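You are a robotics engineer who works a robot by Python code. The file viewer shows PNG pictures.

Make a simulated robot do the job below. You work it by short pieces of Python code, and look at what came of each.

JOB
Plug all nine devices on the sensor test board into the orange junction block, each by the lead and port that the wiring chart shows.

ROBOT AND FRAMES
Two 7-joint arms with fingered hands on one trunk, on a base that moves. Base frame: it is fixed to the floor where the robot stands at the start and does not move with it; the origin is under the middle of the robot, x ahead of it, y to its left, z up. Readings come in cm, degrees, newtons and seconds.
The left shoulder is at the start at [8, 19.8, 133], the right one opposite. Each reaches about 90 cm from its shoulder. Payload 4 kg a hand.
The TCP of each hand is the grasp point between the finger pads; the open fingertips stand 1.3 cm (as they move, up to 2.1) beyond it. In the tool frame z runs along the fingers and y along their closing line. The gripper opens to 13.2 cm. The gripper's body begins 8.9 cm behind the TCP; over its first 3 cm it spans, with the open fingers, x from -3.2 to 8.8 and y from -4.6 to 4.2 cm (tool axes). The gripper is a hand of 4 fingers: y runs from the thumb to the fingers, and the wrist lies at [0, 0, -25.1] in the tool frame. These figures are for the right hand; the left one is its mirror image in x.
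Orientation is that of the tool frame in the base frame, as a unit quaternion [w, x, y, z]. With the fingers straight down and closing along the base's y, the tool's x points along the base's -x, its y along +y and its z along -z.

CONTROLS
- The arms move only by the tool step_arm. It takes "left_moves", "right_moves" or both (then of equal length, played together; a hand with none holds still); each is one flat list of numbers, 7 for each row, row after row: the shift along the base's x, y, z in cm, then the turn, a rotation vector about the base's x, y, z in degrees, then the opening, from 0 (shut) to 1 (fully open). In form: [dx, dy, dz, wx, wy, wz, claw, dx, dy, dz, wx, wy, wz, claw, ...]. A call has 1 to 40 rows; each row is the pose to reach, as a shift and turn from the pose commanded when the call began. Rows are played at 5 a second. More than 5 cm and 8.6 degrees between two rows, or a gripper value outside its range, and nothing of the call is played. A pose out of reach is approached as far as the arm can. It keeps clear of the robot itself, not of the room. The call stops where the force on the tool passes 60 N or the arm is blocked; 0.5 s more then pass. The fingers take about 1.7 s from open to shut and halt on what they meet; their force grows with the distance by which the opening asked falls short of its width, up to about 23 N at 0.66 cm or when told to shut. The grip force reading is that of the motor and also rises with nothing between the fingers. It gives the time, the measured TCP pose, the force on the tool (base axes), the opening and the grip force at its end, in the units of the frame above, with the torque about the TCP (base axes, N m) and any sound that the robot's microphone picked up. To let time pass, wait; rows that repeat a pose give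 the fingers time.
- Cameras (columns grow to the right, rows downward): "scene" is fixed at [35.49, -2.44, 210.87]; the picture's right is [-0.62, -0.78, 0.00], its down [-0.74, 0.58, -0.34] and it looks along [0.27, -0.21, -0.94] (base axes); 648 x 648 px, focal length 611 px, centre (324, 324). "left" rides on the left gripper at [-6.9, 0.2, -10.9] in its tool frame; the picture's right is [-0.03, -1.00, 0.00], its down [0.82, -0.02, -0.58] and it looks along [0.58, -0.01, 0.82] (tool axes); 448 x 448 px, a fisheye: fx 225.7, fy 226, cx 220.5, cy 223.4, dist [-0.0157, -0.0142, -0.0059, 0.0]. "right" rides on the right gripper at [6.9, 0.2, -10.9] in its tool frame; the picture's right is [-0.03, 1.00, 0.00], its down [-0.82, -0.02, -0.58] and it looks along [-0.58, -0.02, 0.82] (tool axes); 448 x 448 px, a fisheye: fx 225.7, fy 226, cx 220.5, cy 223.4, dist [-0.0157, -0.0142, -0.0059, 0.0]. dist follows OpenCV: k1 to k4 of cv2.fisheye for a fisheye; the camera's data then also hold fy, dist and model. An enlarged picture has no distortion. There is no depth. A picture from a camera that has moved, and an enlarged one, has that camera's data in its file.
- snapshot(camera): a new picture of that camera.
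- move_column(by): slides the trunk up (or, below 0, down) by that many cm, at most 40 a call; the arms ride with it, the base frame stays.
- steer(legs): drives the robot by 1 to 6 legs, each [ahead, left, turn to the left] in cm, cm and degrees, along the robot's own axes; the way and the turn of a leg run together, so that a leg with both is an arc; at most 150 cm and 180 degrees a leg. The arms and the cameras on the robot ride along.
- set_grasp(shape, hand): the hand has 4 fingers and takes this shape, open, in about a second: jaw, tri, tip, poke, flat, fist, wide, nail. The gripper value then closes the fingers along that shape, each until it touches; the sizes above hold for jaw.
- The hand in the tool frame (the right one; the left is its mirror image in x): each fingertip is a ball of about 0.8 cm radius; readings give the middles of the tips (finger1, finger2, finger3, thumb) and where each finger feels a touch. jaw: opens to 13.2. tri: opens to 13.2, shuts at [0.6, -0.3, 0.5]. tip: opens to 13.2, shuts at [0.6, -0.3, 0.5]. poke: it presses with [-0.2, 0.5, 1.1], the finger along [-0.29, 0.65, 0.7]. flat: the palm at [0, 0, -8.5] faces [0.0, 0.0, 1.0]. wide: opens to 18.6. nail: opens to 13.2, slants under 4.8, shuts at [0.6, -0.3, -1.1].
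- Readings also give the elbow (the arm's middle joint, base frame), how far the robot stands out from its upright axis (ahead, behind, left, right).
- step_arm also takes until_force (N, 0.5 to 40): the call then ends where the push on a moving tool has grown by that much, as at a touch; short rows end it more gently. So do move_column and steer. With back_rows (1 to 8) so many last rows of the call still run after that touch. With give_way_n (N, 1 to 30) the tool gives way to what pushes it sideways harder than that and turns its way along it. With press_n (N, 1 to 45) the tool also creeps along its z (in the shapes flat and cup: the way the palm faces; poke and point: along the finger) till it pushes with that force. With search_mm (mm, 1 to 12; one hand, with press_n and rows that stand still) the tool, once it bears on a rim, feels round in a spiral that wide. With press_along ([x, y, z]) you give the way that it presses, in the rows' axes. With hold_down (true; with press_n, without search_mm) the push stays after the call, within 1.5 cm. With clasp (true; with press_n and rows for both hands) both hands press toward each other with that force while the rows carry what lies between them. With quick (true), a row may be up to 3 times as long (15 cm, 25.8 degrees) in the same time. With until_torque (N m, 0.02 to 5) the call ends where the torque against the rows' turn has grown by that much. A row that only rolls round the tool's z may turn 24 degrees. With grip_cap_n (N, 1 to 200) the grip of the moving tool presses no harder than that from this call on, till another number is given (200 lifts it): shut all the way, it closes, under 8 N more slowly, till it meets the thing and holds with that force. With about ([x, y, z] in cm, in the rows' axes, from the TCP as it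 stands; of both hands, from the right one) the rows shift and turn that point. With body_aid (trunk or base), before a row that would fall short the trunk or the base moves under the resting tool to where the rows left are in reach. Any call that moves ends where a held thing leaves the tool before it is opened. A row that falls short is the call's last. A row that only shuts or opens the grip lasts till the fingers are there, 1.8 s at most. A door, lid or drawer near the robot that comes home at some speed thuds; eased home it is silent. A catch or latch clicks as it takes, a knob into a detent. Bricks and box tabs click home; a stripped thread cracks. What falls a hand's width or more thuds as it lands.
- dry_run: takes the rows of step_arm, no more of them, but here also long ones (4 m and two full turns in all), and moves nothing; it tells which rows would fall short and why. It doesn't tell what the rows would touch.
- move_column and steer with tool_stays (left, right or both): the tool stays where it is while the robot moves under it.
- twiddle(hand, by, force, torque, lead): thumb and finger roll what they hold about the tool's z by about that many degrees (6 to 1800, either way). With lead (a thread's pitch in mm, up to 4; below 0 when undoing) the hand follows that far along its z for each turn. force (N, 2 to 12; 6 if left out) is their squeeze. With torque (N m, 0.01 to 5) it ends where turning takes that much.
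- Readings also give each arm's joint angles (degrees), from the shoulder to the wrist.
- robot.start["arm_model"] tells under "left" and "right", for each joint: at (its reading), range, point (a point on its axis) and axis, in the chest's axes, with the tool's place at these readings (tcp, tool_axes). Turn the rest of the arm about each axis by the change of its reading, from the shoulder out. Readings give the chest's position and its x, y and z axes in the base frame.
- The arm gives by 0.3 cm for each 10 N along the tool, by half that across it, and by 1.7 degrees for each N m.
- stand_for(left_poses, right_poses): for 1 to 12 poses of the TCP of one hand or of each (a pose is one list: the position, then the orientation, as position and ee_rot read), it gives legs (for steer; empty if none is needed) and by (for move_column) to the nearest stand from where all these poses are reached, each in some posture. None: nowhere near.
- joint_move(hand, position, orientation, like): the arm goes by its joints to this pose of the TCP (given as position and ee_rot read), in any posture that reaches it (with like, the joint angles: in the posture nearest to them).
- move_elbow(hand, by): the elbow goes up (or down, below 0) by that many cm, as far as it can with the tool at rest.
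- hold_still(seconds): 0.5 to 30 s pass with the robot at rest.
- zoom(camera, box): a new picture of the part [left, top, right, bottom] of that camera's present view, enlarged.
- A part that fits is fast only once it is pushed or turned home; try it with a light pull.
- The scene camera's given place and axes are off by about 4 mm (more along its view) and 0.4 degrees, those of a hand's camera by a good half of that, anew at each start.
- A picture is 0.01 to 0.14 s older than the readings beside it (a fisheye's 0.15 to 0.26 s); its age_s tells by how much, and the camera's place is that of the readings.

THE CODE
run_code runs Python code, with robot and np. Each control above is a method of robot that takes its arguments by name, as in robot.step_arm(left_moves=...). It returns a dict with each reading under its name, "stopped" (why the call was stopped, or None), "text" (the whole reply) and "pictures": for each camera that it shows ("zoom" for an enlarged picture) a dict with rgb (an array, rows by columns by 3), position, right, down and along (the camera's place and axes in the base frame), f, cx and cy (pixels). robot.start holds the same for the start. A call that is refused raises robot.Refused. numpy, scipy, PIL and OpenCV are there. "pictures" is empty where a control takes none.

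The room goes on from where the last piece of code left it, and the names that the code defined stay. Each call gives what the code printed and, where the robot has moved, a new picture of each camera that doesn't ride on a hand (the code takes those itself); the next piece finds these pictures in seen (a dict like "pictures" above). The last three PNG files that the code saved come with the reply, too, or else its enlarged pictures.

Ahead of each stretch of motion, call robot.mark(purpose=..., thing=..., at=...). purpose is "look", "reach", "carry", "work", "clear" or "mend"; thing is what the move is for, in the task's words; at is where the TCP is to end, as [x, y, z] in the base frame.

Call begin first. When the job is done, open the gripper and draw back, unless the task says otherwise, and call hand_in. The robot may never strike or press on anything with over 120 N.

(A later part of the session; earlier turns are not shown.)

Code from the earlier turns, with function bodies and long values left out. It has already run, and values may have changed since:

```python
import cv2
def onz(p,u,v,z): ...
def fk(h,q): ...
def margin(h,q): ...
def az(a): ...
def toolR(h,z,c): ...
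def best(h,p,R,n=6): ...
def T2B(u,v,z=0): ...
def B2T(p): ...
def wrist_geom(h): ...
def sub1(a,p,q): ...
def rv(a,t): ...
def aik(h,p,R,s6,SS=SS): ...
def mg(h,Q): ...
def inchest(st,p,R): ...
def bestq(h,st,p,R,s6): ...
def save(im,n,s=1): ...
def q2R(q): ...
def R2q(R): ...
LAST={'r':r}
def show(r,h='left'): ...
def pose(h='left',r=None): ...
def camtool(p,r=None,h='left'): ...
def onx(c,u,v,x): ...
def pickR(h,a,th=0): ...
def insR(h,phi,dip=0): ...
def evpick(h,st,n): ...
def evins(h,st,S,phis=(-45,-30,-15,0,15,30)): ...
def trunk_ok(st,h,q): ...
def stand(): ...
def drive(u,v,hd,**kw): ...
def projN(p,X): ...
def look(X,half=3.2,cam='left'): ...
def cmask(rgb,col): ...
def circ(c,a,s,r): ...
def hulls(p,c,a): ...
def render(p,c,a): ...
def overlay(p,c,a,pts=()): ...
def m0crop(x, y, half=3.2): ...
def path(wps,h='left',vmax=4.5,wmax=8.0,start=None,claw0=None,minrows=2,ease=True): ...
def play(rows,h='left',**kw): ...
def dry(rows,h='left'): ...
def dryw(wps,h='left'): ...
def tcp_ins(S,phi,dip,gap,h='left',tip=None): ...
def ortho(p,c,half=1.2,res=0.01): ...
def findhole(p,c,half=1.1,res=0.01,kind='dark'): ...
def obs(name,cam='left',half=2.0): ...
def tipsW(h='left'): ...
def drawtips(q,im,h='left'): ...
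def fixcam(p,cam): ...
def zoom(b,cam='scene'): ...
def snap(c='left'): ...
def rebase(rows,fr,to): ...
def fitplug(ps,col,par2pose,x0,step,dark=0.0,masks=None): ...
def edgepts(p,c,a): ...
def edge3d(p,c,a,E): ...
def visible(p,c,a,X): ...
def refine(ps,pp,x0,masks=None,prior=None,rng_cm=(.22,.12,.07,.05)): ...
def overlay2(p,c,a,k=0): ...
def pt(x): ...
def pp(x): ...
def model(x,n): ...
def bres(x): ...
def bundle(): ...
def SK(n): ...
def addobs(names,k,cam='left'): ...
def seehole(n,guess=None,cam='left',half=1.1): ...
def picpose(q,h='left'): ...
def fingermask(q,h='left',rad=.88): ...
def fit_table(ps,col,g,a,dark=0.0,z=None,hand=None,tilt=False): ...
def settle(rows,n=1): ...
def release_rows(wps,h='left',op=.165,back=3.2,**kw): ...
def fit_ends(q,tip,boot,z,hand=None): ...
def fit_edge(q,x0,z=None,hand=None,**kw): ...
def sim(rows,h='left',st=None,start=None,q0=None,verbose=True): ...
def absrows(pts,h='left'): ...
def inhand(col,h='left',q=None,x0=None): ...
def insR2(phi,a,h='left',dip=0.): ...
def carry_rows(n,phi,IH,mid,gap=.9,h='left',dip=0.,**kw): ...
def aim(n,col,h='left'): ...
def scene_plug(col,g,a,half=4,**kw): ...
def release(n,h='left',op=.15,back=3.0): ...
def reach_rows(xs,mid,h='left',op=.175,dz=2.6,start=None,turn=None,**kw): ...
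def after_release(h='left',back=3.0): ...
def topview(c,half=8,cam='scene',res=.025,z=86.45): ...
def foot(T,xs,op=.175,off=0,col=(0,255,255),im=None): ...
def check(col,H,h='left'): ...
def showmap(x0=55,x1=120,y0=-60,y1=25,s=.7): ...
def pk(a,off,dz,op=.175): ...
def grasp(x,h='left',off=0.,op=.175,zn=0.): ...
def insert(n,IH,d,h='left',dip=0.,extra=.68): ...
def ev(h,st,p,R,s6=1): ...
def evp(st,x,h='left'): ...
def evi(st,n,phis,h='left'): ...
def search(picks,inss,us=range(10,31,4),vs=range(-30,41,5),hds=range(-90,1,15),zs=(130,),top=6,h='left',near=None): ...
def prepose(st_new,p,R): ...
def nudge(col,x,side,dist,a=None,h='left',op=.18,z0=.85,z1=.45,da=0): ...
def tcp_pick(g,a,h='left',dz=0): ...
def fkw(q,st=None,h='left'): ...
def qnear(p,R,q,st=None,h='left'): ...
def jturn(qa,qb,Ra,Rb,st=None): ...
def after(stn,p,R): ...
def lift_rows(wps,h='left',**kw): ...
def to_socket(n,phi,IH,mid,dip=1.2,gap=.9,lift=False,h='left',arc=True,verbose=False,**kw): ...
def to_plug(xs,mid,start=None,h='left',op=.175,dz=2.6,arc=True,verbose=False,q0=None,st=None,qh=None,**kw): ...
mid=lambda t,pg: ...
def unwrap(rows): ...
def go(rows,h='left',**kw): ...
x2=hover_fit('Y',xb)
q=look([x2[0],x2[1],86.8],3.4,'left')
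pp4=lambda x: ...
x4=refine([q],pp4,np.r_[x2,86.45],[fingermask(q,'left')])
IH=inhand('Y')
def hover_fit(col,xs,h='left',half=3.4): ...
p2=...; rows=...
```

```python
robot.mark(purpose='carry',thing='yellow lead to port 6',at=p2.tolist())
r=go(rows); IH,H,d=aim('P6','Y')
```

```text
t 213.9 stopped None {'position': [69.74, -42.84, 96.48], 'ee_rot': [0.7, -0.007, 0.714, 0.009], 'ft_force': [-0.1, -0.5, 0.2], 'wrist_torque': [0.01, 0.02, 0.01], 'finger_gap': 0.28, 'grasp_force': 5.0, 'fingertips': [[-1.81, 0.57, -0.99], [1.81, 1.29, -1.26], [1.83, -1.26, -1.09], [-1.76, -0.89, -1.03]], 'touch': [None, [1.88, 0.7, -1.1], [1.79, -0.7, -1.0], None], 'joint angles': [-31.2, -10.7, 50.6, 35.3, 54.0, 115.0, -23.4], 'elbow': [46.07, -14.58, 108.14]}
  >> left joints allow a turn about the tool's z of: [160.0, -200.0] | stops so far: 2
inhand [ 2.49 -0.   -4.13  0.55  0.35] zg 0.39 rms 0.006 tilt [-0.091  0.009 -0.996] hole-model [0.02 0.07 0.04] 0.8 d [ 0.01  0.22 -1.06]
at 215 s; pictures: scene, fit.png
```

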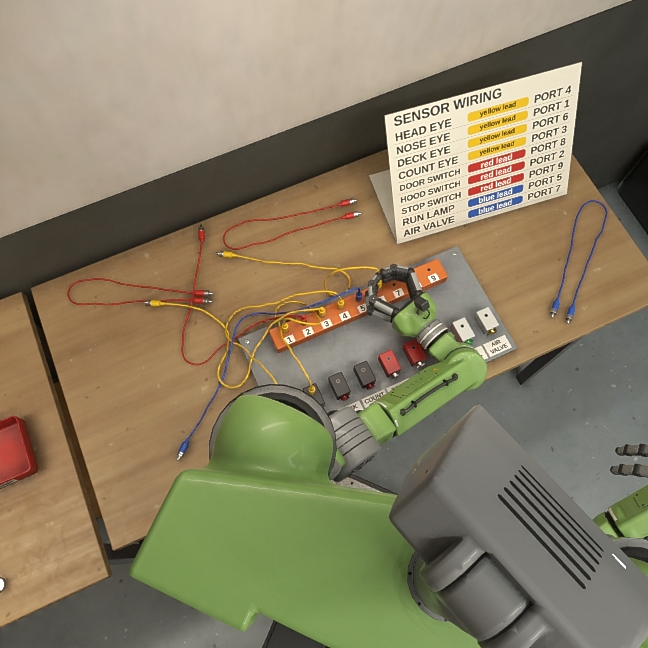

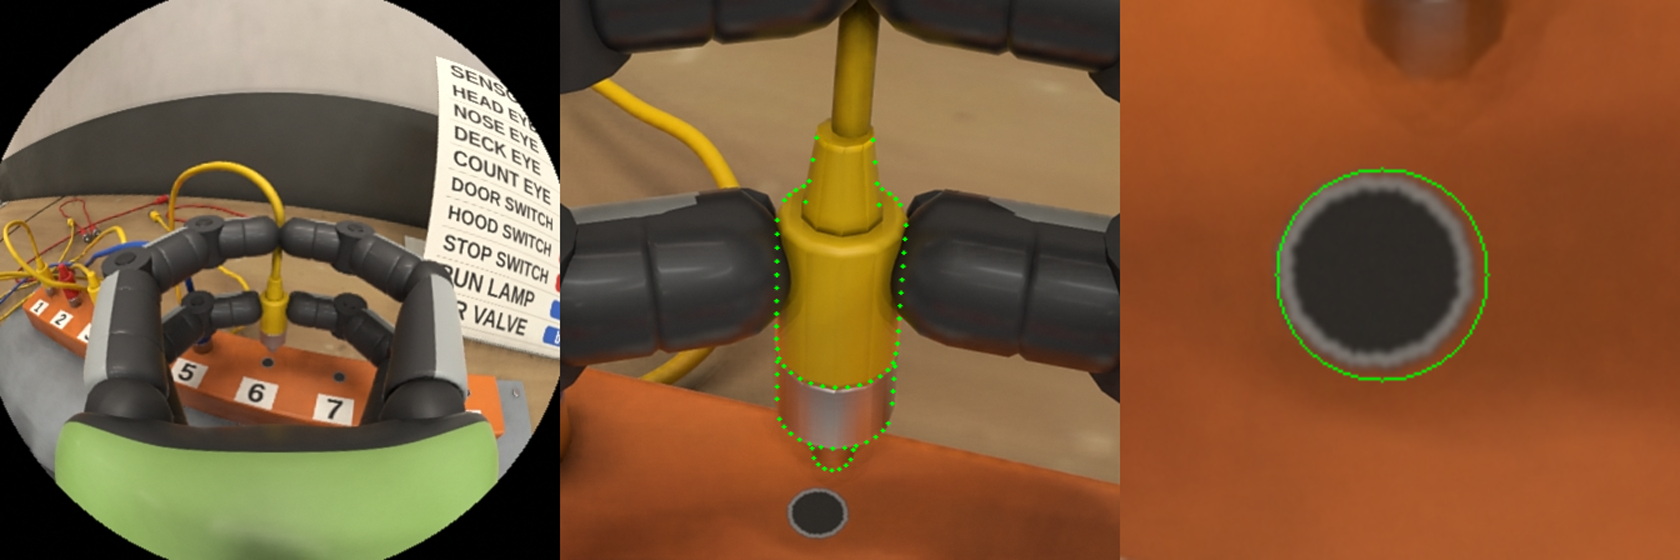

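```python
ok=insert('P6',IH,d,dip=0.6); print(ok); I=check('Y',H); showmap(35,115,-85,20,.8)
```

```text
t 217.1 stopped stopped in row 9 (left hand): the force on the tool changed by as much as was asked; the commanded pose now lies on the row's line, as far along as the tool got {'position': [69.78, -42.39, 94.81], 'ee_rot': [0.705, -0.009, 0.709, 0.005], 'ft_force': [0.0, -0.5, -0.9], 'wrist_torque': [0.04, 0.0, -0.01], 'finger_gap': 0.24, 'grasp_force': 9.8, 'fingertips': [[-1.81, 0.57, -0.99], [1.8, 1.22, -1.17], [1.76, -1.23, -1.19], [-1.76, -0.8, -0.93]], 'touch': [None, [1.9, 0.67, -1.13], [1.81, -0.66, -1.1], None], 'joint angles': [-31.4, -8.7, 47.4, 33.6, 53.4, 115.3, -20.1], 'elbow': [46.37, -15.09, 107.91]}
  >> left joints allow a turn about the tool's z of: [160.0, -200.0] | stops so far: 2 | stopped in row 9 (left hand): the force on the tool changed by as much as was asked; the commanded pose now lies on the row's line, as far along as the tool got
depth 0.63
t 219.0 stopped None {'position': [69.55, -42.42, 94.25], 'ee_rot': [0.705, -0.011, 0.709, 0.004], 'ft_force': [0.4, 2.1, 11.4], 'wrist_torque': [0.05, 0.09, -0.02], 'finger_gap': 0.11, 'grasp_force': 21.6, 'fingertips': [[-1.8, 0.5, -1.14], [1.8, 1.22, -1.17], [1.83, -1.1, -1.21], [-1.76, -0.8, -0.93]], 'touch': [None, [1.85, 0.67, -1.06], [1.75, -0.55, -1.08], None], 'joint angles': [-31.3, -7.0, 45.5, 32.4, 53.5, 115.1, -18.4], 'elbow': [45.89, -15.38, 107.35]}
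  >> left joints allow a turn about the tool's z of: [160.0, -200.0] | heard: snap | stops so far: 2
depth 1.19
True
after [ 2.75 -0.01  2.73  2.01  0.55] tip-hole [ 0.53  0.11 -1.53] [ 0.043  0.025 -0.999]
at 219 s; pictures: scene, fit.png
```

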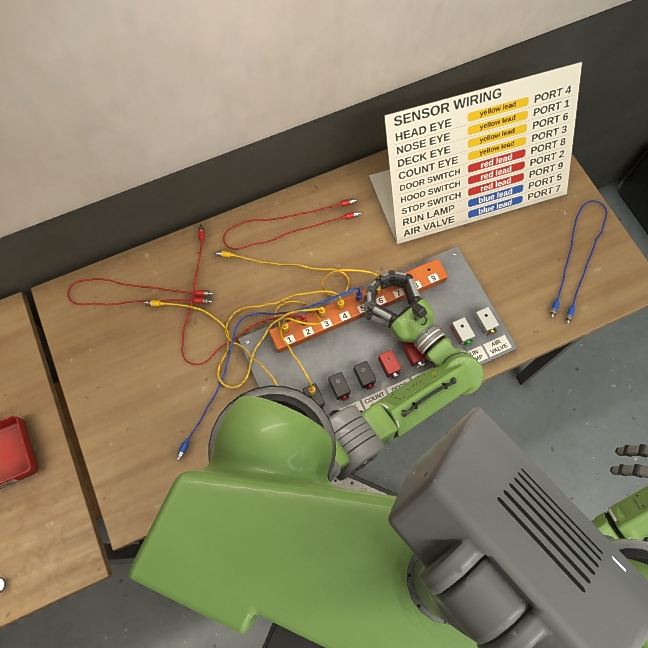

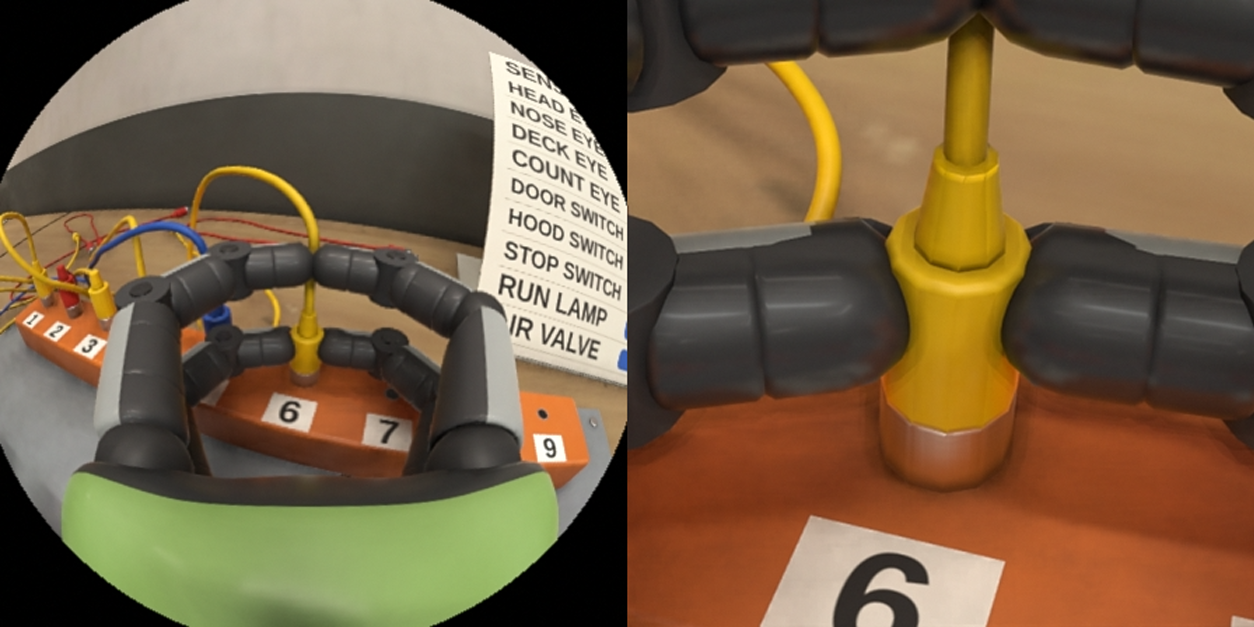

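```python
showmap(55,115,-62,20,.7)
```

```text
at 219 s; pictures: map.png
```

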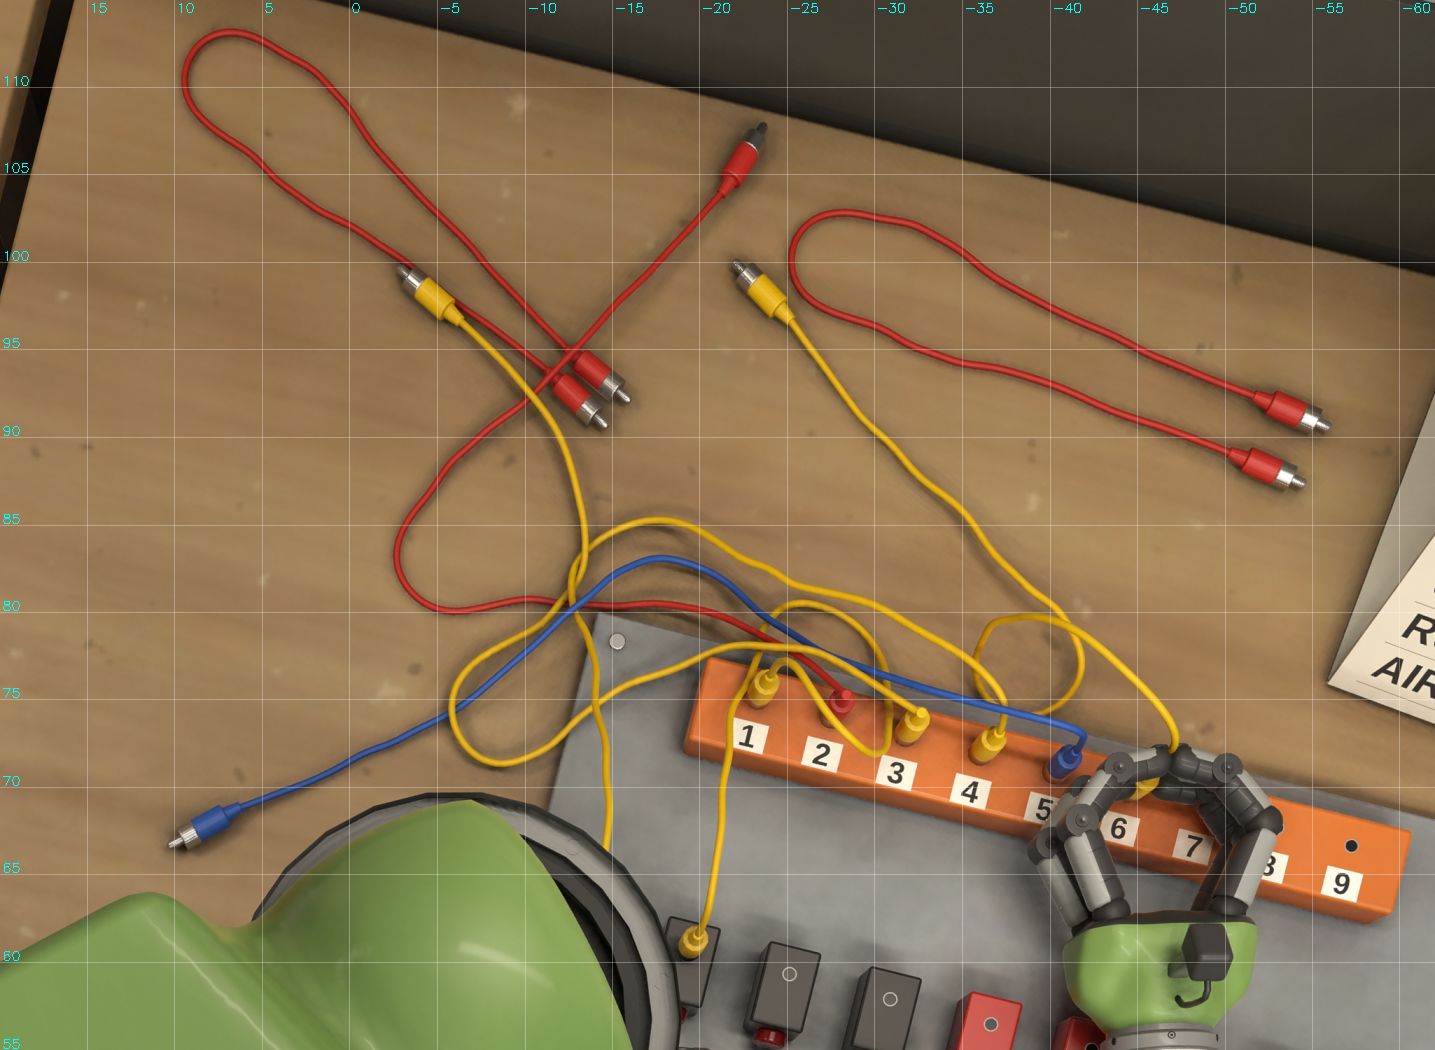

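```python
q=zoom([560,130,648,218],'scene'); save(q['rgb'],'z',1.3); print({k:(v if k!='rgb' else v.shape) for k,v in q.items()})
```

```text
{'position': array([ 35.49,  -2.44, 210.87]), 'right': array([-0.6221, -0.7829,  0.    ]), 'down': array([-0.7353,  0.5843, -0.3434]), 'along': array([ 0.2688, -0.2136, -0.9392]), 'f': 4498.9, 'cx': -1737.8, 'cy': 1428.5, 'age_s': 0.043, 'rgb': (648, 648, 3)}
at 219 s; pictures: z.png
```

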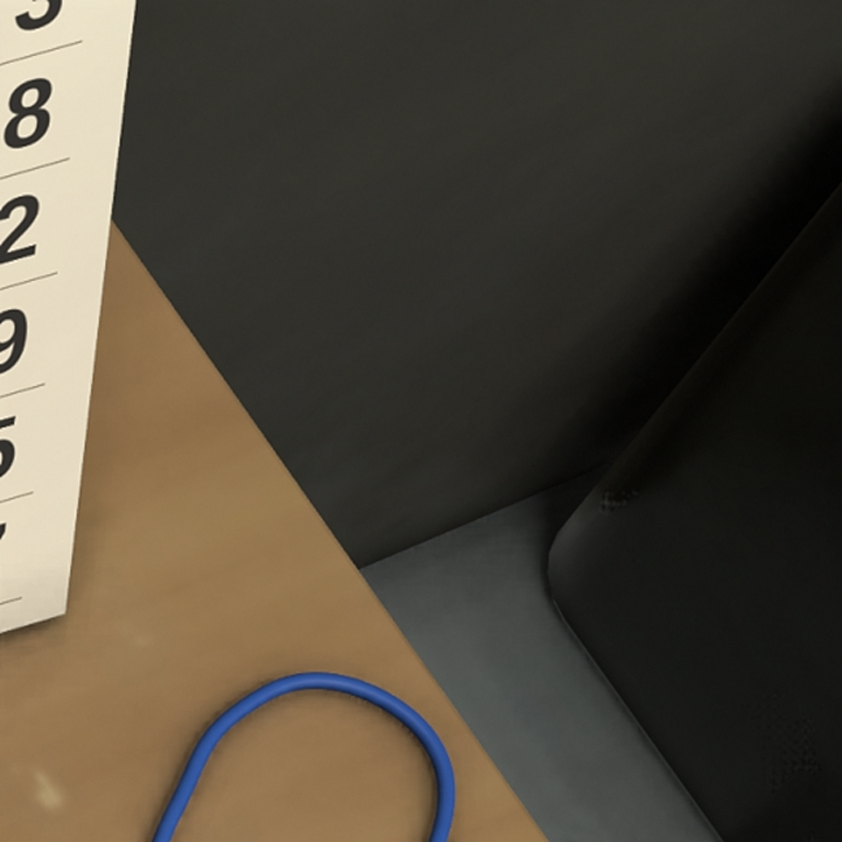

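```python
for px in ((362,568),(560,482)):
    X=onz(q,px[0]/1.3,px[1]/1.3,0); print(X.round(1),np.round(B2T(X[:2]),1))
s=snap('scene')
for px in ((100,262),(360,165)):
    X=onz(s,*px,85.75); print(X.round(1),np.round(B2T(X[:2]),1))
q2=zoom([170,190,250,270],'scene'); save(q2['rgb'],'z',1.3)
xR1,im=scene_plug('R',[105.6,-22.4],-33); print(xR1,np.round(B2T(xR1[:2]),1)); save(im,'fit',1.2)
```

```text
[  72.6 -171.7    0. ] [ 111.6 -149.4]
[  70.3 -181.3    0. ] [ 111.6 -159.3]
[114.6  -0.5  85.8] [111.4  26.9]
[ 97.8 -63.1  85.8] [110.1 -37.8]
[105.03099149 -21.81262723 -31.6368071 ] [107.2   3.9]
at 219 s; pictures: z.png, fit.png
```

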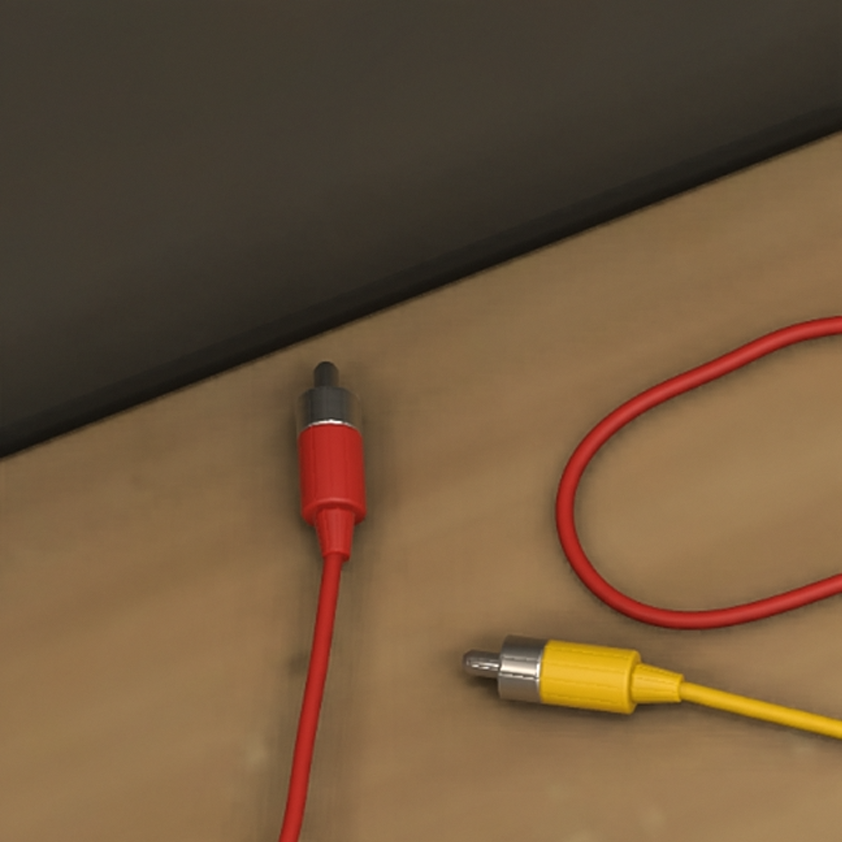

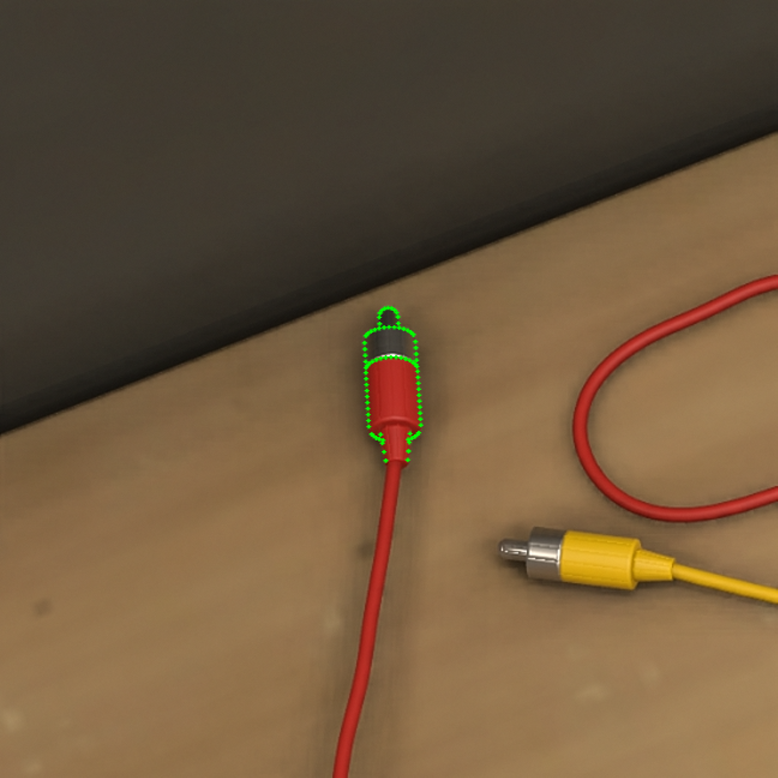

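```python
PL={}
ims=[]
for k,(c,g,a) in dict(Y4a=('Y',[98.2,-23.7],47),Y2l=('Y',[97.9,-4.9],50),R1a=('R',[105.5,-22.2],-32),R2a=('R',[93.7,-14.1],-130),R2b=('R',[92.4,-12.8],-130),R3a=('R',[91.7,-53.4],-112),R3b=('R',[88.5,-52],-112),B1l=('B',[68,8],118),B2a=('B',[42.9,-73.2],118),B2b=('B',[39.7,-74.8],118)).items():
    x,im=scene_plug(c,g,a); PL[k]=x; ims.append(cv2.resize(im[162:486,162:486] if im.shape[0]==648 else im,(320,320))); print(k,x.round(1),np.round(B2T(x[:2]),1))
save(np.vstack([np.hstack(ims[:5]),np.hstack(ims[5:])]),'fit',1)
US=range(14,33,4);VS=range(-34,31,4);HD=range(-92,-19,12)
for pk_,ins in ((['B2a'],[('P7',[10,15])]),(['R3b'],[('P8',[10,15])]),(['B2a','R3b'],[('P7',[10,15]),('P8',[10,15])]),(['R3a'],[('D5',[0,5,10])]),(['Y4a'],[('D3',[0,5,10])]),(['Y2l'],[('D4',[0,5])])):
    print(pk_,ins); search([PL[k] for k in pk_],ins,us=US,vs=VS,hds=HD,zs=(126,135),top=3)
```

```text
Y4a [ 97.6 -23.6  43.7] [100.4   0.4]
Y2l [97.4 -4.6 48. ] [95.7 18.8]
R1a [105.  -21.8 -31.7] [107.2   3.9]
R2a [  93.5  -13.4 -129.5] [94.   9.3]
R2b [  92.2  -12.3 -133.3] [92.5 10.1]
R3a [  91.3  -53.  -112.2] [101.3 -29.6]
R3b [  88.1  -51.6 -112.4] [ 97.8 -29. ]
B1l [ 67.6   8.2 119.5] [63.7 24.1]
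B2a [ 42.5 -72.8 117.8] [ 58.7 -60.5]
B2b [ 39.4 -74.5 117.8] [ 56.1 -62.9]
['B2a'] [('P7', [10, 15])]
(np.float64(14.9), (14, -26, -44, 126), [18], [(15, 15)])
(np.float64(14.7), (14, -30, -32, 126), [15], [(17, 15)])
(np.float64(14.7), (14, -6, -92, 126), [15], [(15, 15)])
['R3b'] [('P8', [10, 15])]
(np.float64(29.2), (30, 2, -92, 126), [30], [(29, 15)])
(np.float64(26.7), (30, -2, -80, 126), [30], [(27, 15)])
(np.float64(23.9), (30, -6, -68, 126), [27], [(24, 15)])
['B2a', 'R3b'] [('P7', [10, 15]), ('P8', [10, 15])]
(np.float64(13.3), (30, -14, -56, 126), [14, 29], [(13, 15), (16, 15)])
(np.float64(12.8), (30, -18, -44, 126), [13, 21], [(13, 15), (14, 15)])
(np.float64(12.3), (26, -6, -80, 126), [14, 23], [(12, 15), (21, 15)])
['R3a'] [('D5', [0, 5, 10])]
(np.float64(1.3), (30, -6, -56, 126), [1], [(2, 5)])
(np.float64(1.2), (30, 10, -92, 126), [1], [(10, 0)])
(np.float64(1.1), (30, 6, -80, 126), [1], [(12, 0)])
['Y4a'] [('D3', [0, 5, 10])]
(np.float64(22.3), (30, 30, -92, 126), [22], [(22, 0)])
(np.float64(19.2), (30, 22, -68, 126), [20], [(19, 5)])
(np.float64(19.0), (30, 26, -80, 126), [22], [(19, 0)])
['Y2l'] [('D4', [0, 5])]
(np.float64(33.7), (22, 26, -80, 126), [34], [(36, 5)])
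(np.float64(33.7), (22, 30, -92, 126), [34], [(38, 5)])
(np.float64(31.2), (22, 22, -68, 126), [32], [(31, 5)])
at 219 s; pictures: fit.png
```

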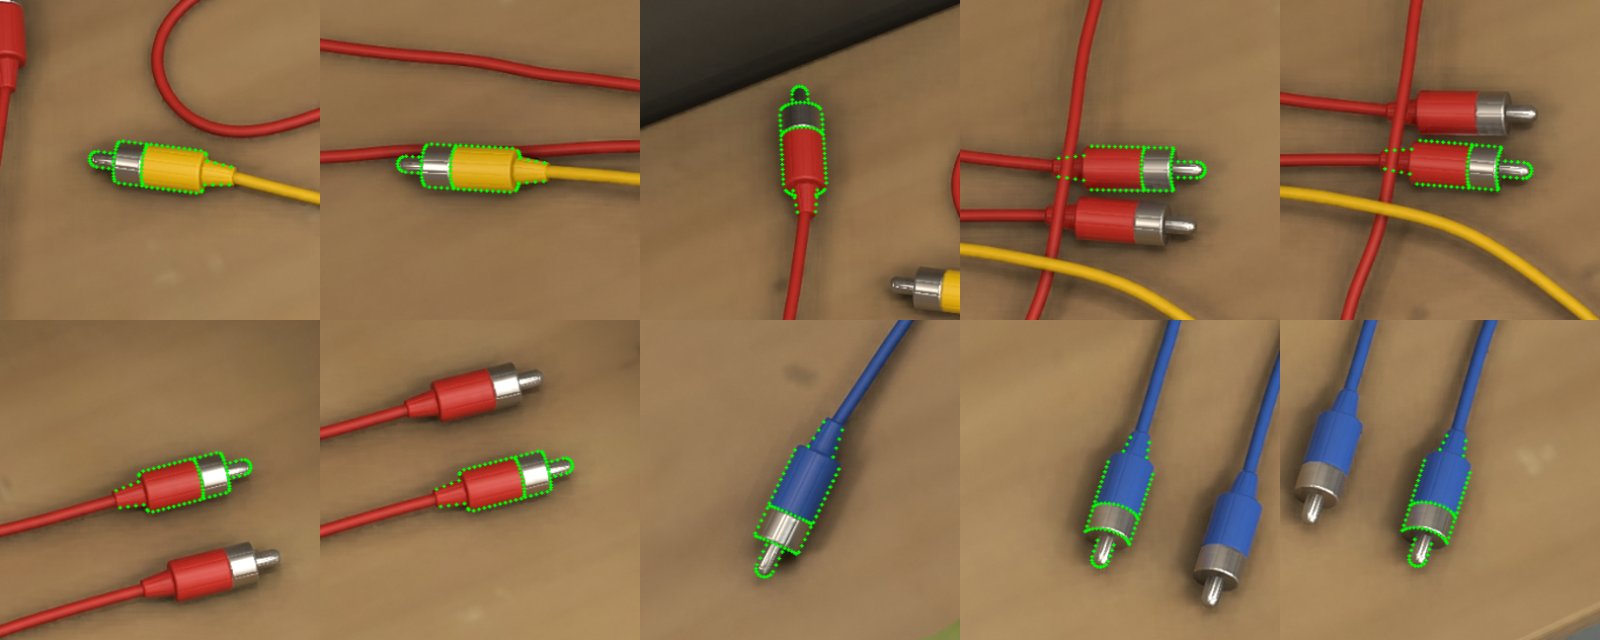

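```python
US=range(16,33,2);VS=range(-26,31,3);HD=range(-92,-35,8)
for pk_,ins in ((['B2a'],[('P7',[10,15])]),(['R3b'],[('P8',[10,15])]),(['B2a','R3b'],[('P7',[10,15]),('P8',[10,15])]),(['R3a','R3b'],[('P8',[10,15])]),(['Y4a','Y2l'],[('D3',[0,5]),('D4',[0,5]),('D5',[0,5])]),(['R1a'],[('D6',[0,5,10])])):
    print(pk_,ins); search([PL[k] for k in pk_],ins,us=US,vs=VS,hds=HD,zs=(135,),top=4)
print([ (k,round(evp(stand(),PL[k]))) for k in PL])
```

```text
['B2a'] [('P7', [10, 15])]
(np.float64(9.8), (16, -26, -44, 135), [10], [(10, 15)])
(np.float64(8.2), (32, -8, -76, 135), [8], [(8, 15)])
(np.float64(8.1), (32, -5, -84, 135), [8], [(8, 15)])
(np.float64(7.8), (32, -11, -68, 135), [8], [(8, 15)])
['R3b'] [('P8', [10, 15])]
(np.float64(26.9), (32, -2, -84, 135), [27], [(27, 15)])
(np.float64(25.9), (32, 1, -92, 135), [26], [(30, 15)])
(np.float64(24.6), (32, -5, -76, 135), [27], [(25, 15)])
(np.float64(22.4), (30, -2, -92, 135), [24], [(22, 15)])
['B2a', 'R3b'] [('P7', [10, 15]), ('P8', [10, 15])]
(np.float64(8.2), (32, -8, -76, 135), [8, 31], [(8, 15), (18, 15)])
(np.float64(8.1), (32, -5, -84, 135), [8, 31], [(8, 15), (20, 15)])
(np.float64(7.8), (32, -11, -68, 135), [8, 30], [(8, 15), (17, 15)])
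(np.float64(7.7), (32, -2, -92, 135), [8, 31], [(9, 15), (22, 15)])
['R3a', 'R3b'] [('P8', [10, 15])]
(np.float64(19.6), (32, -5, -84, 135), [20, 31], [(20, 15)])
(np.float64(18.6), (32, -2, -92, 135), [19, 31], [(22, 15)])
(np.float64(18.4), (32, -8, -76, 135), [19, 31], [(18, 15)])
(np.float64(16.9), (32, -11, -68, 135), [18, 30], [(17, 15)])
['Y4a', 'Y2l'] [('D3', [0, 5]), ('D4', [0, 5]), ('D5', [0, 5])]
(np.float64(16.3), (28, 22, -92, 135), [16, 30], [(17, 5), (28, 5), (25, 0)])
(np.float64(15.3), (30, 19, -76, 135), [19, 34], [(18, 5), (25, 5), (15, 0)])
(np.float64(15.2), (28, 19, -84, 135), [17, 34], [(15, 5), (25, 5), (25, 0)])
(np.float64(15.1), (30, 22, -84, 135), [20, 34], [(18, 5), (26, 0), (15, 0)])
['R1a'] [('D6', [0, 5, 10])]
(np.float64(21.8), (32, 10, -84, 135), [22], [(25, 0)])
(np.float64(21.6), (32, 7, -84, 135), [23], [(22, 0)])
(np.float64(21.5), (32, 10, -92, 135), [22], [(23, 0)])
(np.float64(21.3), (32, 7, -76, 135), [21], [(21, 0)])
[('Y4a', 17), ('Y2l', 30), ('R1a', -4), ('R2a', 30), ('R2b', 30), ('R3a', -99), ('R3b', -99), ('B1l', -15), ('B2a', -99), ('B2b', -99)]
at 219 s; pictures: none, as the robot has not moved
```

```python
for st in [(31,-7,-77,135),(31,-7,-77,132),(31,-8,-76,133),(30,-6,-80,132)]:
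    print(st,[round(evp(st,PL[k])) for k in('B2a','R3b','R3a')],[evi(st,n,[10,15]) for n in('P7','P8','P9')])
stN=(31,-7.5,-77,135.)
s0=after(stN,*after_release()); print(np.round(B2T(s0[0][:2]),1),s0[0][2])
xs=PL['B2a']
rows,pg=to_plug(xs,lambda t,pg:[(t+[-3,-4,3],.2),(pg+[3,4,9],.7),(pg+[.2,.2,3],.97)],start=s0,st=stN,verbose=True,claw0=.15)
```

```text
(31, -7, -77, 135) [5, 27, 15] [(np.float64(10.787989767428186), 15), (np.float64(19.996747513523463), 15), (np.float64(29.21055683501682), 15)]
(31, -7, -77, 132) [10, 32, 20] [(np.float64(10.787989767428186), 15), (np.float64(19.231663595974716), 15), (np.float64(26.955228500006807), 15)]
(31, -8, -76, 133) [11, 31, 19] [(np.float64(8.25972628061308), 15), (np.float64(18.08583357030075), 15), (np.float64(26.307852122969035), 15)]
(30, -6, -80, 132) [10, 29, 17] [(np.float64(10.503362311942155), 15), (np.float64(20.003039777781385), 15), (np.float64(28.22503151836047), 15)]
[ 70.9 -44.8] 94.97728571385709
sim n 17 wrist radius min 41.0 dist 54.9 60.7 margin 20.0 step 10.1 J2min -6.0 J6 110.0 135.0 end [-19.  35.  26.  30. 144. 110. -92.]
[ 70.6 -45.7] 95.7 wrist [ 46. -46.] 97.0 r 41.0 [-36.  -6.  50.  31.  54. 122. -27.]
[ 70.  -47.3] 97.0 wrist [ 45. -49.] 101.0 r 44.0 [-36.  -3.  54.  28.  59. 124. -36.]
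[ 69.3 -48.8] 97.9 wrist [ 45. -51.] 104.0 r 46.0 [-35.   2.  53.  29.  62. 127. -46.]
[ 68.5 -50.2] 98.0 wrist [ 45. -53.] 107.0 r 48.0 [-35.   5.  53.  28.  67. 129. -52.]
[ 67.5 -51.4] 98.0 wrist [ 46. -54.] 110.0 r 49.0 [-35.   6.  55.  28.  73. 128. -57.]
[ 66.4 -52.6] 97.9 wrist [ 46. -55.] 112.0 r 50.0 [-34.   9.  55.  28.  79. 129. -62.]
[ 65.2 -53.7] 97.8 wrist [ 47. -56.] 114.0 r 51.0 [-33.  11.  57.  26.  85. 129. -67.]
[ 64.1 -54.8] 97.7 wrist [ 48. -57.] 116.0 r 52.0 [-32.  15.  56.  24.  91. 130. -71.]
[ 63.1 -55.9] 97.6 wrist [ 49. -59.] 118.0 r 54.0 [-30.  20.  53.  24.  96. 132. -77.]
[ 62.2 -57. ] 97.5 wrist [ 50. -60.] 119.0 r 55.0 [-29.  25.  47.  26. 100. 135. -83.]
[ 61.6 -58.2] 97.2 wrist [ 52. -61.] 120.0 r 56.0 [-27.  28.  43.  29. 106. 135. -88.]
[ 61.  -59.5] 96.1 wrist [ 54. -61.] 120.0 r 56.0 [-25.  29.  41.  30. 115. 130. -89.]
[ 60.6 -60.7] 94.4 wrist [ 56. -62.] 119.0 r 56.0 [-23.  31.  37.  30. 125. 125. -90.]
[ 60.2 -61.6] 92.2 wrist [ 58. -62.] 117.0 r 57.0 [-21.  33.  34.  29. 135. 118. -91.]
[ 60.1 -62. ] 89.7 wrist [ 59. -62.] 115.0 r 57.0 [-19.  34.  29.  29. 142. 112. -92.]
[ 60. -62.] 88.4 wrist [ 60. -62.] 113.0 r 57.0 [-19.  35.  26.  30. 144. 110. -92.]
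[ 60. -62.] 88.4 wrist [ 60. -62.] 113.0 r 57.0 [-19.  35.  26.  30. 144. 110. -92.]
at 219 s; pictures: none, as the robot has not moved
```

```python
r=release('P6',back=3.6)
pg,_=tcp_pick(xs[:2],xs[2],dz=2.6)
robot.mark(purpose='reach',thing='second blue lead',at=pg.tolist())
r=drive(*stN[:3])
rows,pg=to_plug(xs,lambda t,pg:[(t+[-2,-4,3],.2),(pg+[2.5,3.5,8],.7),(pg+[.2,.2,3],.97)]); dry(rows)
```

```text
t 222.5 stopped None {'position': [66.14, -42.38, 94.79], 'ee_rot': [0.705, -0.009, 0.709, 0.006], 'ft_force': [0.7, -1.0, 0.5], 'wrist_torque': [-0.05, -0.02, 0.0], 'finger_gap': 2.05, 'grasp_force': 0.0, 'fingertips': [[-1.78, 1.82, -1.16], [1.8, 1.8, -1.13], [1.8, -1.82, -1.04], [-1.82, -1.74, -1.05]], 'joint angles': [-36.5, -7.7, 47.2, 32.3, 50.9, 122.6, -23.5], 'elbow': [44.89, -15.2, 108.13]}
  >> left joints allow a turn about the tool's z of: [160.0, -200.0] | stops so far: 2
t 224.3 stopped None {'position': [57.84, -60.69, 94.68], 'ee_rot': [0.7, 0.087, 0.704, -0.088], 'ft_force': [0.2, -0.5, 1.1], 'wrist_torque': [0.01, 0.01, -0.01], 'finger_gap': 2.05, 'grasp_force': 0.0, 'fingertips': [[-1.78, 1.82, -1.16], [1.8, 1.8, -1.13], [1.8, -1.82, -1.04], [-1.82, -1.74, -1.05]], 'joint angles': [-36.4, -7.5, 47.0, 32.2, 51.0, 122.5, -23.4], 'elbow': [44.65, -28.64, 108.09]}
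  >> stops so far: 2
stand [ 30.8  -7.8 -76.9 135.3] [55.4, 27.5, 29.1, 47.6]
sim n 17 wrist radius min 41.0 dist 55.2 60.6 margin 21.1 step 9.0 J2min -5.0 J6 112.0 134.0 end [-19.  36.  22.  35. 143. 112. -93.]
dry 17 every row is in reach
left fingertips at the last pose, as now bent (base frame): [[45.9, -75.1, 89.6], [44.2, -72.0, 89.6], [41.0, -73.7, 89.5], [42.7, -76.8, 89.6]]
at 224 s; pictures: scene
```

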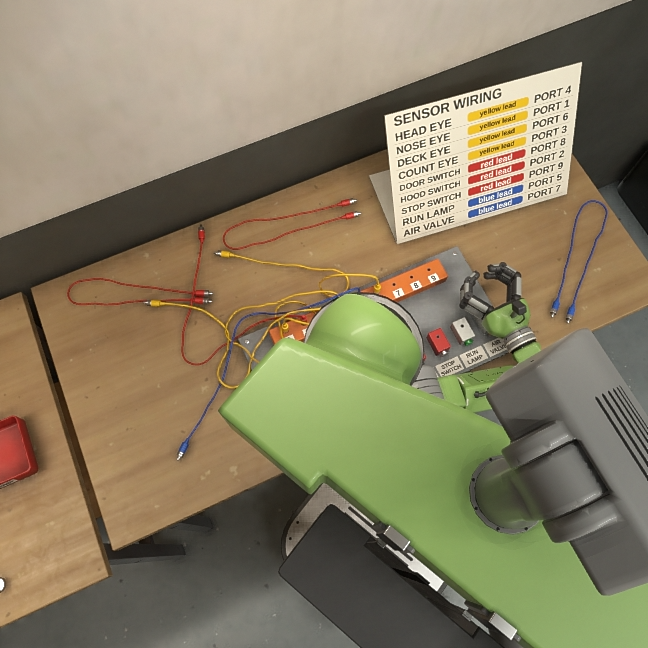

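```python
r=go(rows); x2=hover_fit('B',xs)
```

```text
t 228.0 stopped None {'position': [43.53, -74.52, 88.54], 'ee_rot': [0.007, 0.515, 0.857, -0.004], 'ft_force': [-0.4, -0.4, 0.2], 'wrist_torque': [-0.01, 0.05, 0.01], 'finger_gap': 2.18, 'grasp_force': 0.0, 'fingertips': [[-1.79, 1.84, -1.07], [1.77, 1.83, -0.94], [1.79, -1.94, -1.0], [-1.85, -2.02, -1.14]], 'joint angles': [-18.8, 30.9, 33.4, 26.7, 144.3, 109.6, -91.3], 'elbow': [46.54, -43.22, 117.01]}
  >> left joints allow a turn about the tool's z of: [80.0, -270.0] | stops so far: 2
fit [ 43.01 -71.75 118.41] moved [0.5  1.04 0.62] rms 0.013
at 228 s; pictures: scene, fit.png
```

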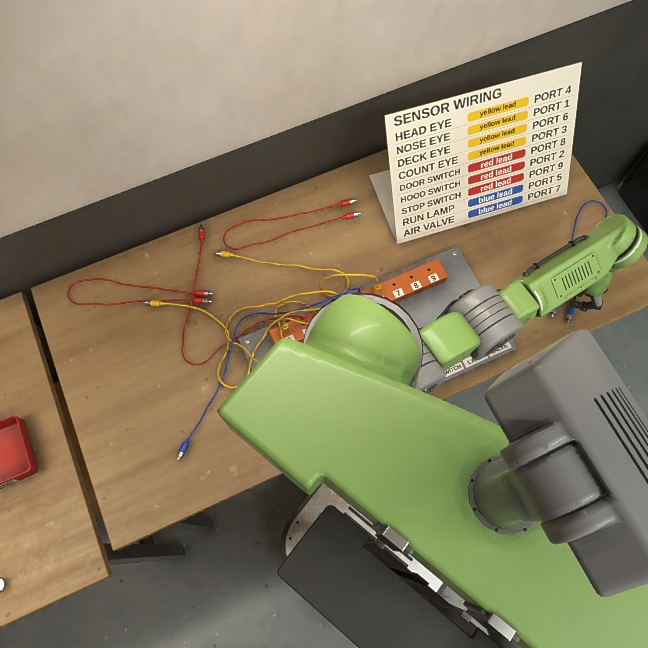

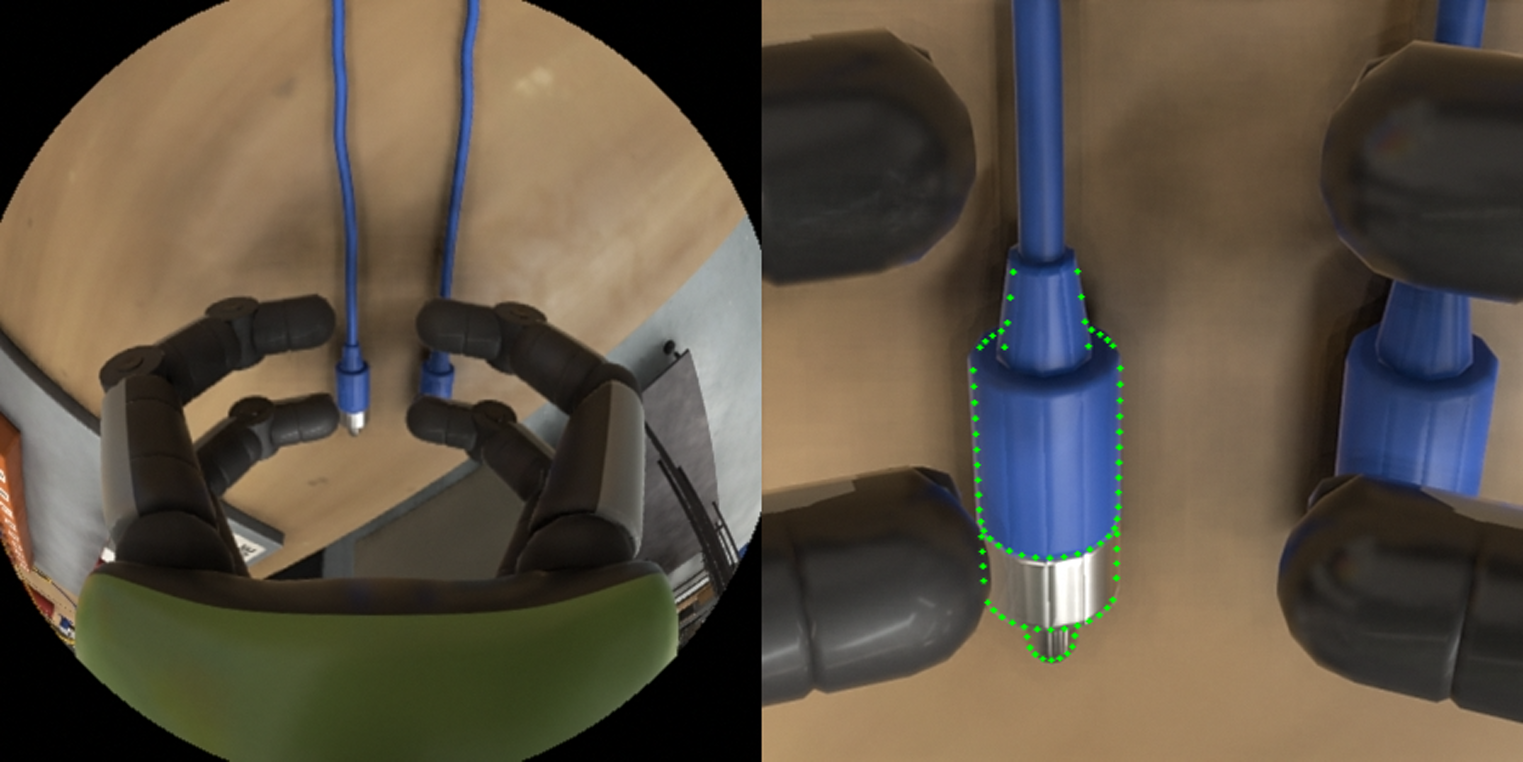

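```python
x3=nudge('B',x2,+1,1.3)
```

```text
t 229.6 stopped None {'position': [45.37, -72.69, 86.23], 'ee_rot': [0.006, 0.51, 0.86, -0.004], 'ft_force': [-0.1, -0.1, -0.1], 'wrist_torque': [-0.02, 0.04, 0.01], 'finger_gap': 2.33, 'grasp_force': 0.2, 'fingertips': [[-1.81, 1.98, -1.13], [1.78, 1.96, -1.03], [1.75, -1.89, -1.12], [-1.81, -1.95, -1.07]], 'joint angles': [-17.1, 24.4, 35.9, 30.0, 144.6, 108.9, -92.2], 'elbow': [47.29, -41.71, 114.84]}
  >> left joints allow a turn about the tool's z of: [80.0, -270.0] | stops so far: 2
after nudge [ 44.13 -71.23 114.94] [ 1.88 -0.39 -0.3 ] 0.013
at 230 s; pictures: scene, fit.png
```

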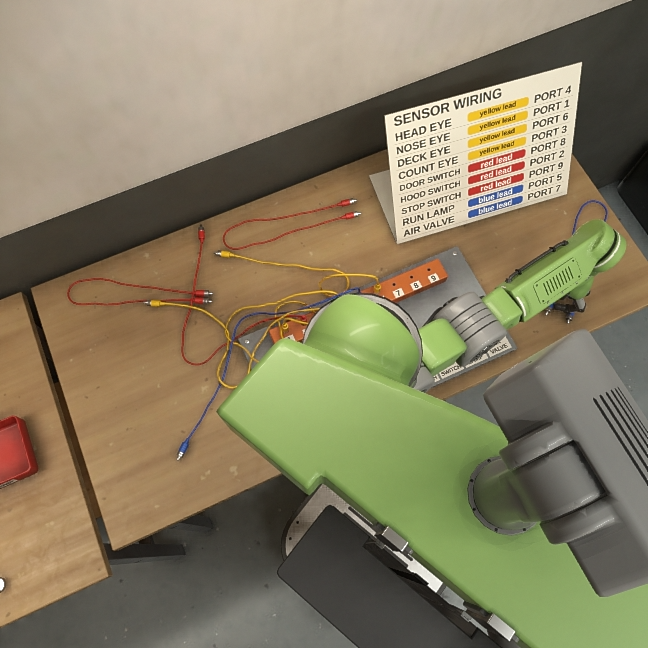

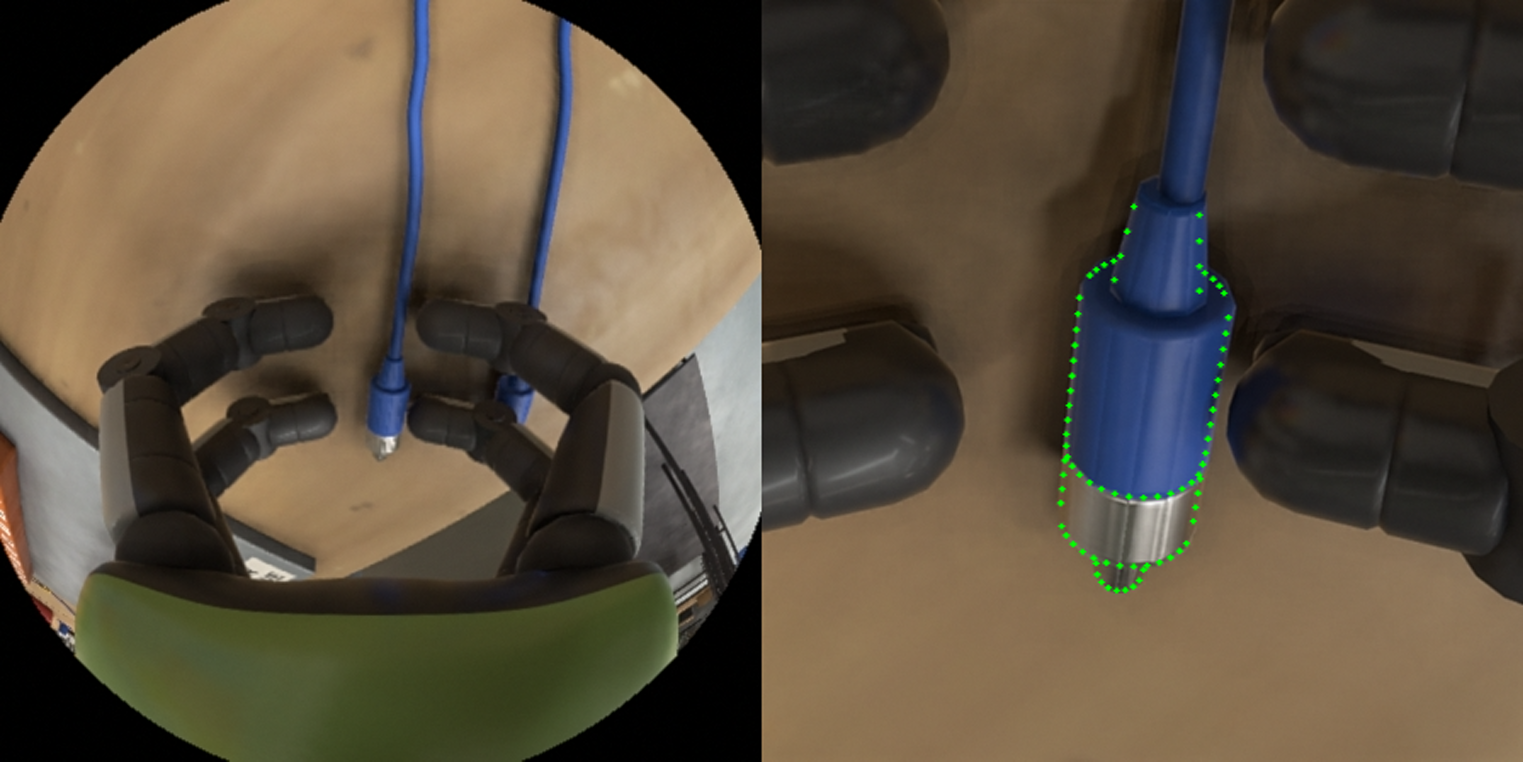

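```python
r=grasp(x3,off=.1); IH=inhand('B'); print(IH['x'].round(2),IH['zg'],IH['rms']); save(np.hstack([snap('left')['rgb'],IH['im']]),'fit',1.5)
```

```text
t 230.8 stopped None {'position': [45.05, -72.98, 85.8], 'ee_rot': [0.009, 0.538, 0.843, -0.003], 'ft_force': [0.1, 0.6, -0.2], 'wrist_torque': [-0.02, -0.02, 0.0], 'finger_gap': 2.33, 'grasp_force': 0.0, 'fingertips': [[-1.81, 1.98, -1.13], [1.82, 1.95, -1.11], [1.75, -1.89, -1.12], [-1.81, -1.95, -1.07]], 'touch': [None, [2.23, 1.39, -0.33], None, None], 'joint angles': [-17.4, 26.1, 34.3, 28.9, 145.2, 107.2, -94.7], 'elbow': [46.99, -42.14, 115.27]}
  >> left joints allow a turn about the tool's z of: [80.0, -270.0] | stops so far: 2
t 232.9 stopped None {'position': [45.1, -73.03, 85.69], 'ee_rot': [0.009, 0.538, 0.843, -0.004], 'ft_force': [-0.1, -0.8, 1.6], 'mean force': [0.15, -0.12, 2.03], 'wrist_torque': [-0.04, 0.04, 0.0], 'finger_gap': 0.42, 'grasp_force': 5.4, 'fingertips': [[-1.79, 0.52, -0.96], [1.81, 1.31, -1.1], [1.75, -1.31, -1.09], [-1.78, -0.89, -1.09]], 'touch': [[-1.83, 0.63, -0.3], [1.94, 0.65, -1.13], [1.82, -0.71, -1.05], [-1.77, -0.84, -0.35]], 'joint angles': [-17.4, 26.1, 34.1, 28.9, 145.3, 106.9, -94.5], 'elbow': [47.43, -42.05, 114.91]}
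  >> left joints allow a turn about the tool's z of: [80.0, -270.0] | stops so far: 2
[ 2.15 -0.   -3.33  1.26  0.27] 0.324610810716802 0.006605594312224858
at 233 s; pictures: scene, fit.png
```

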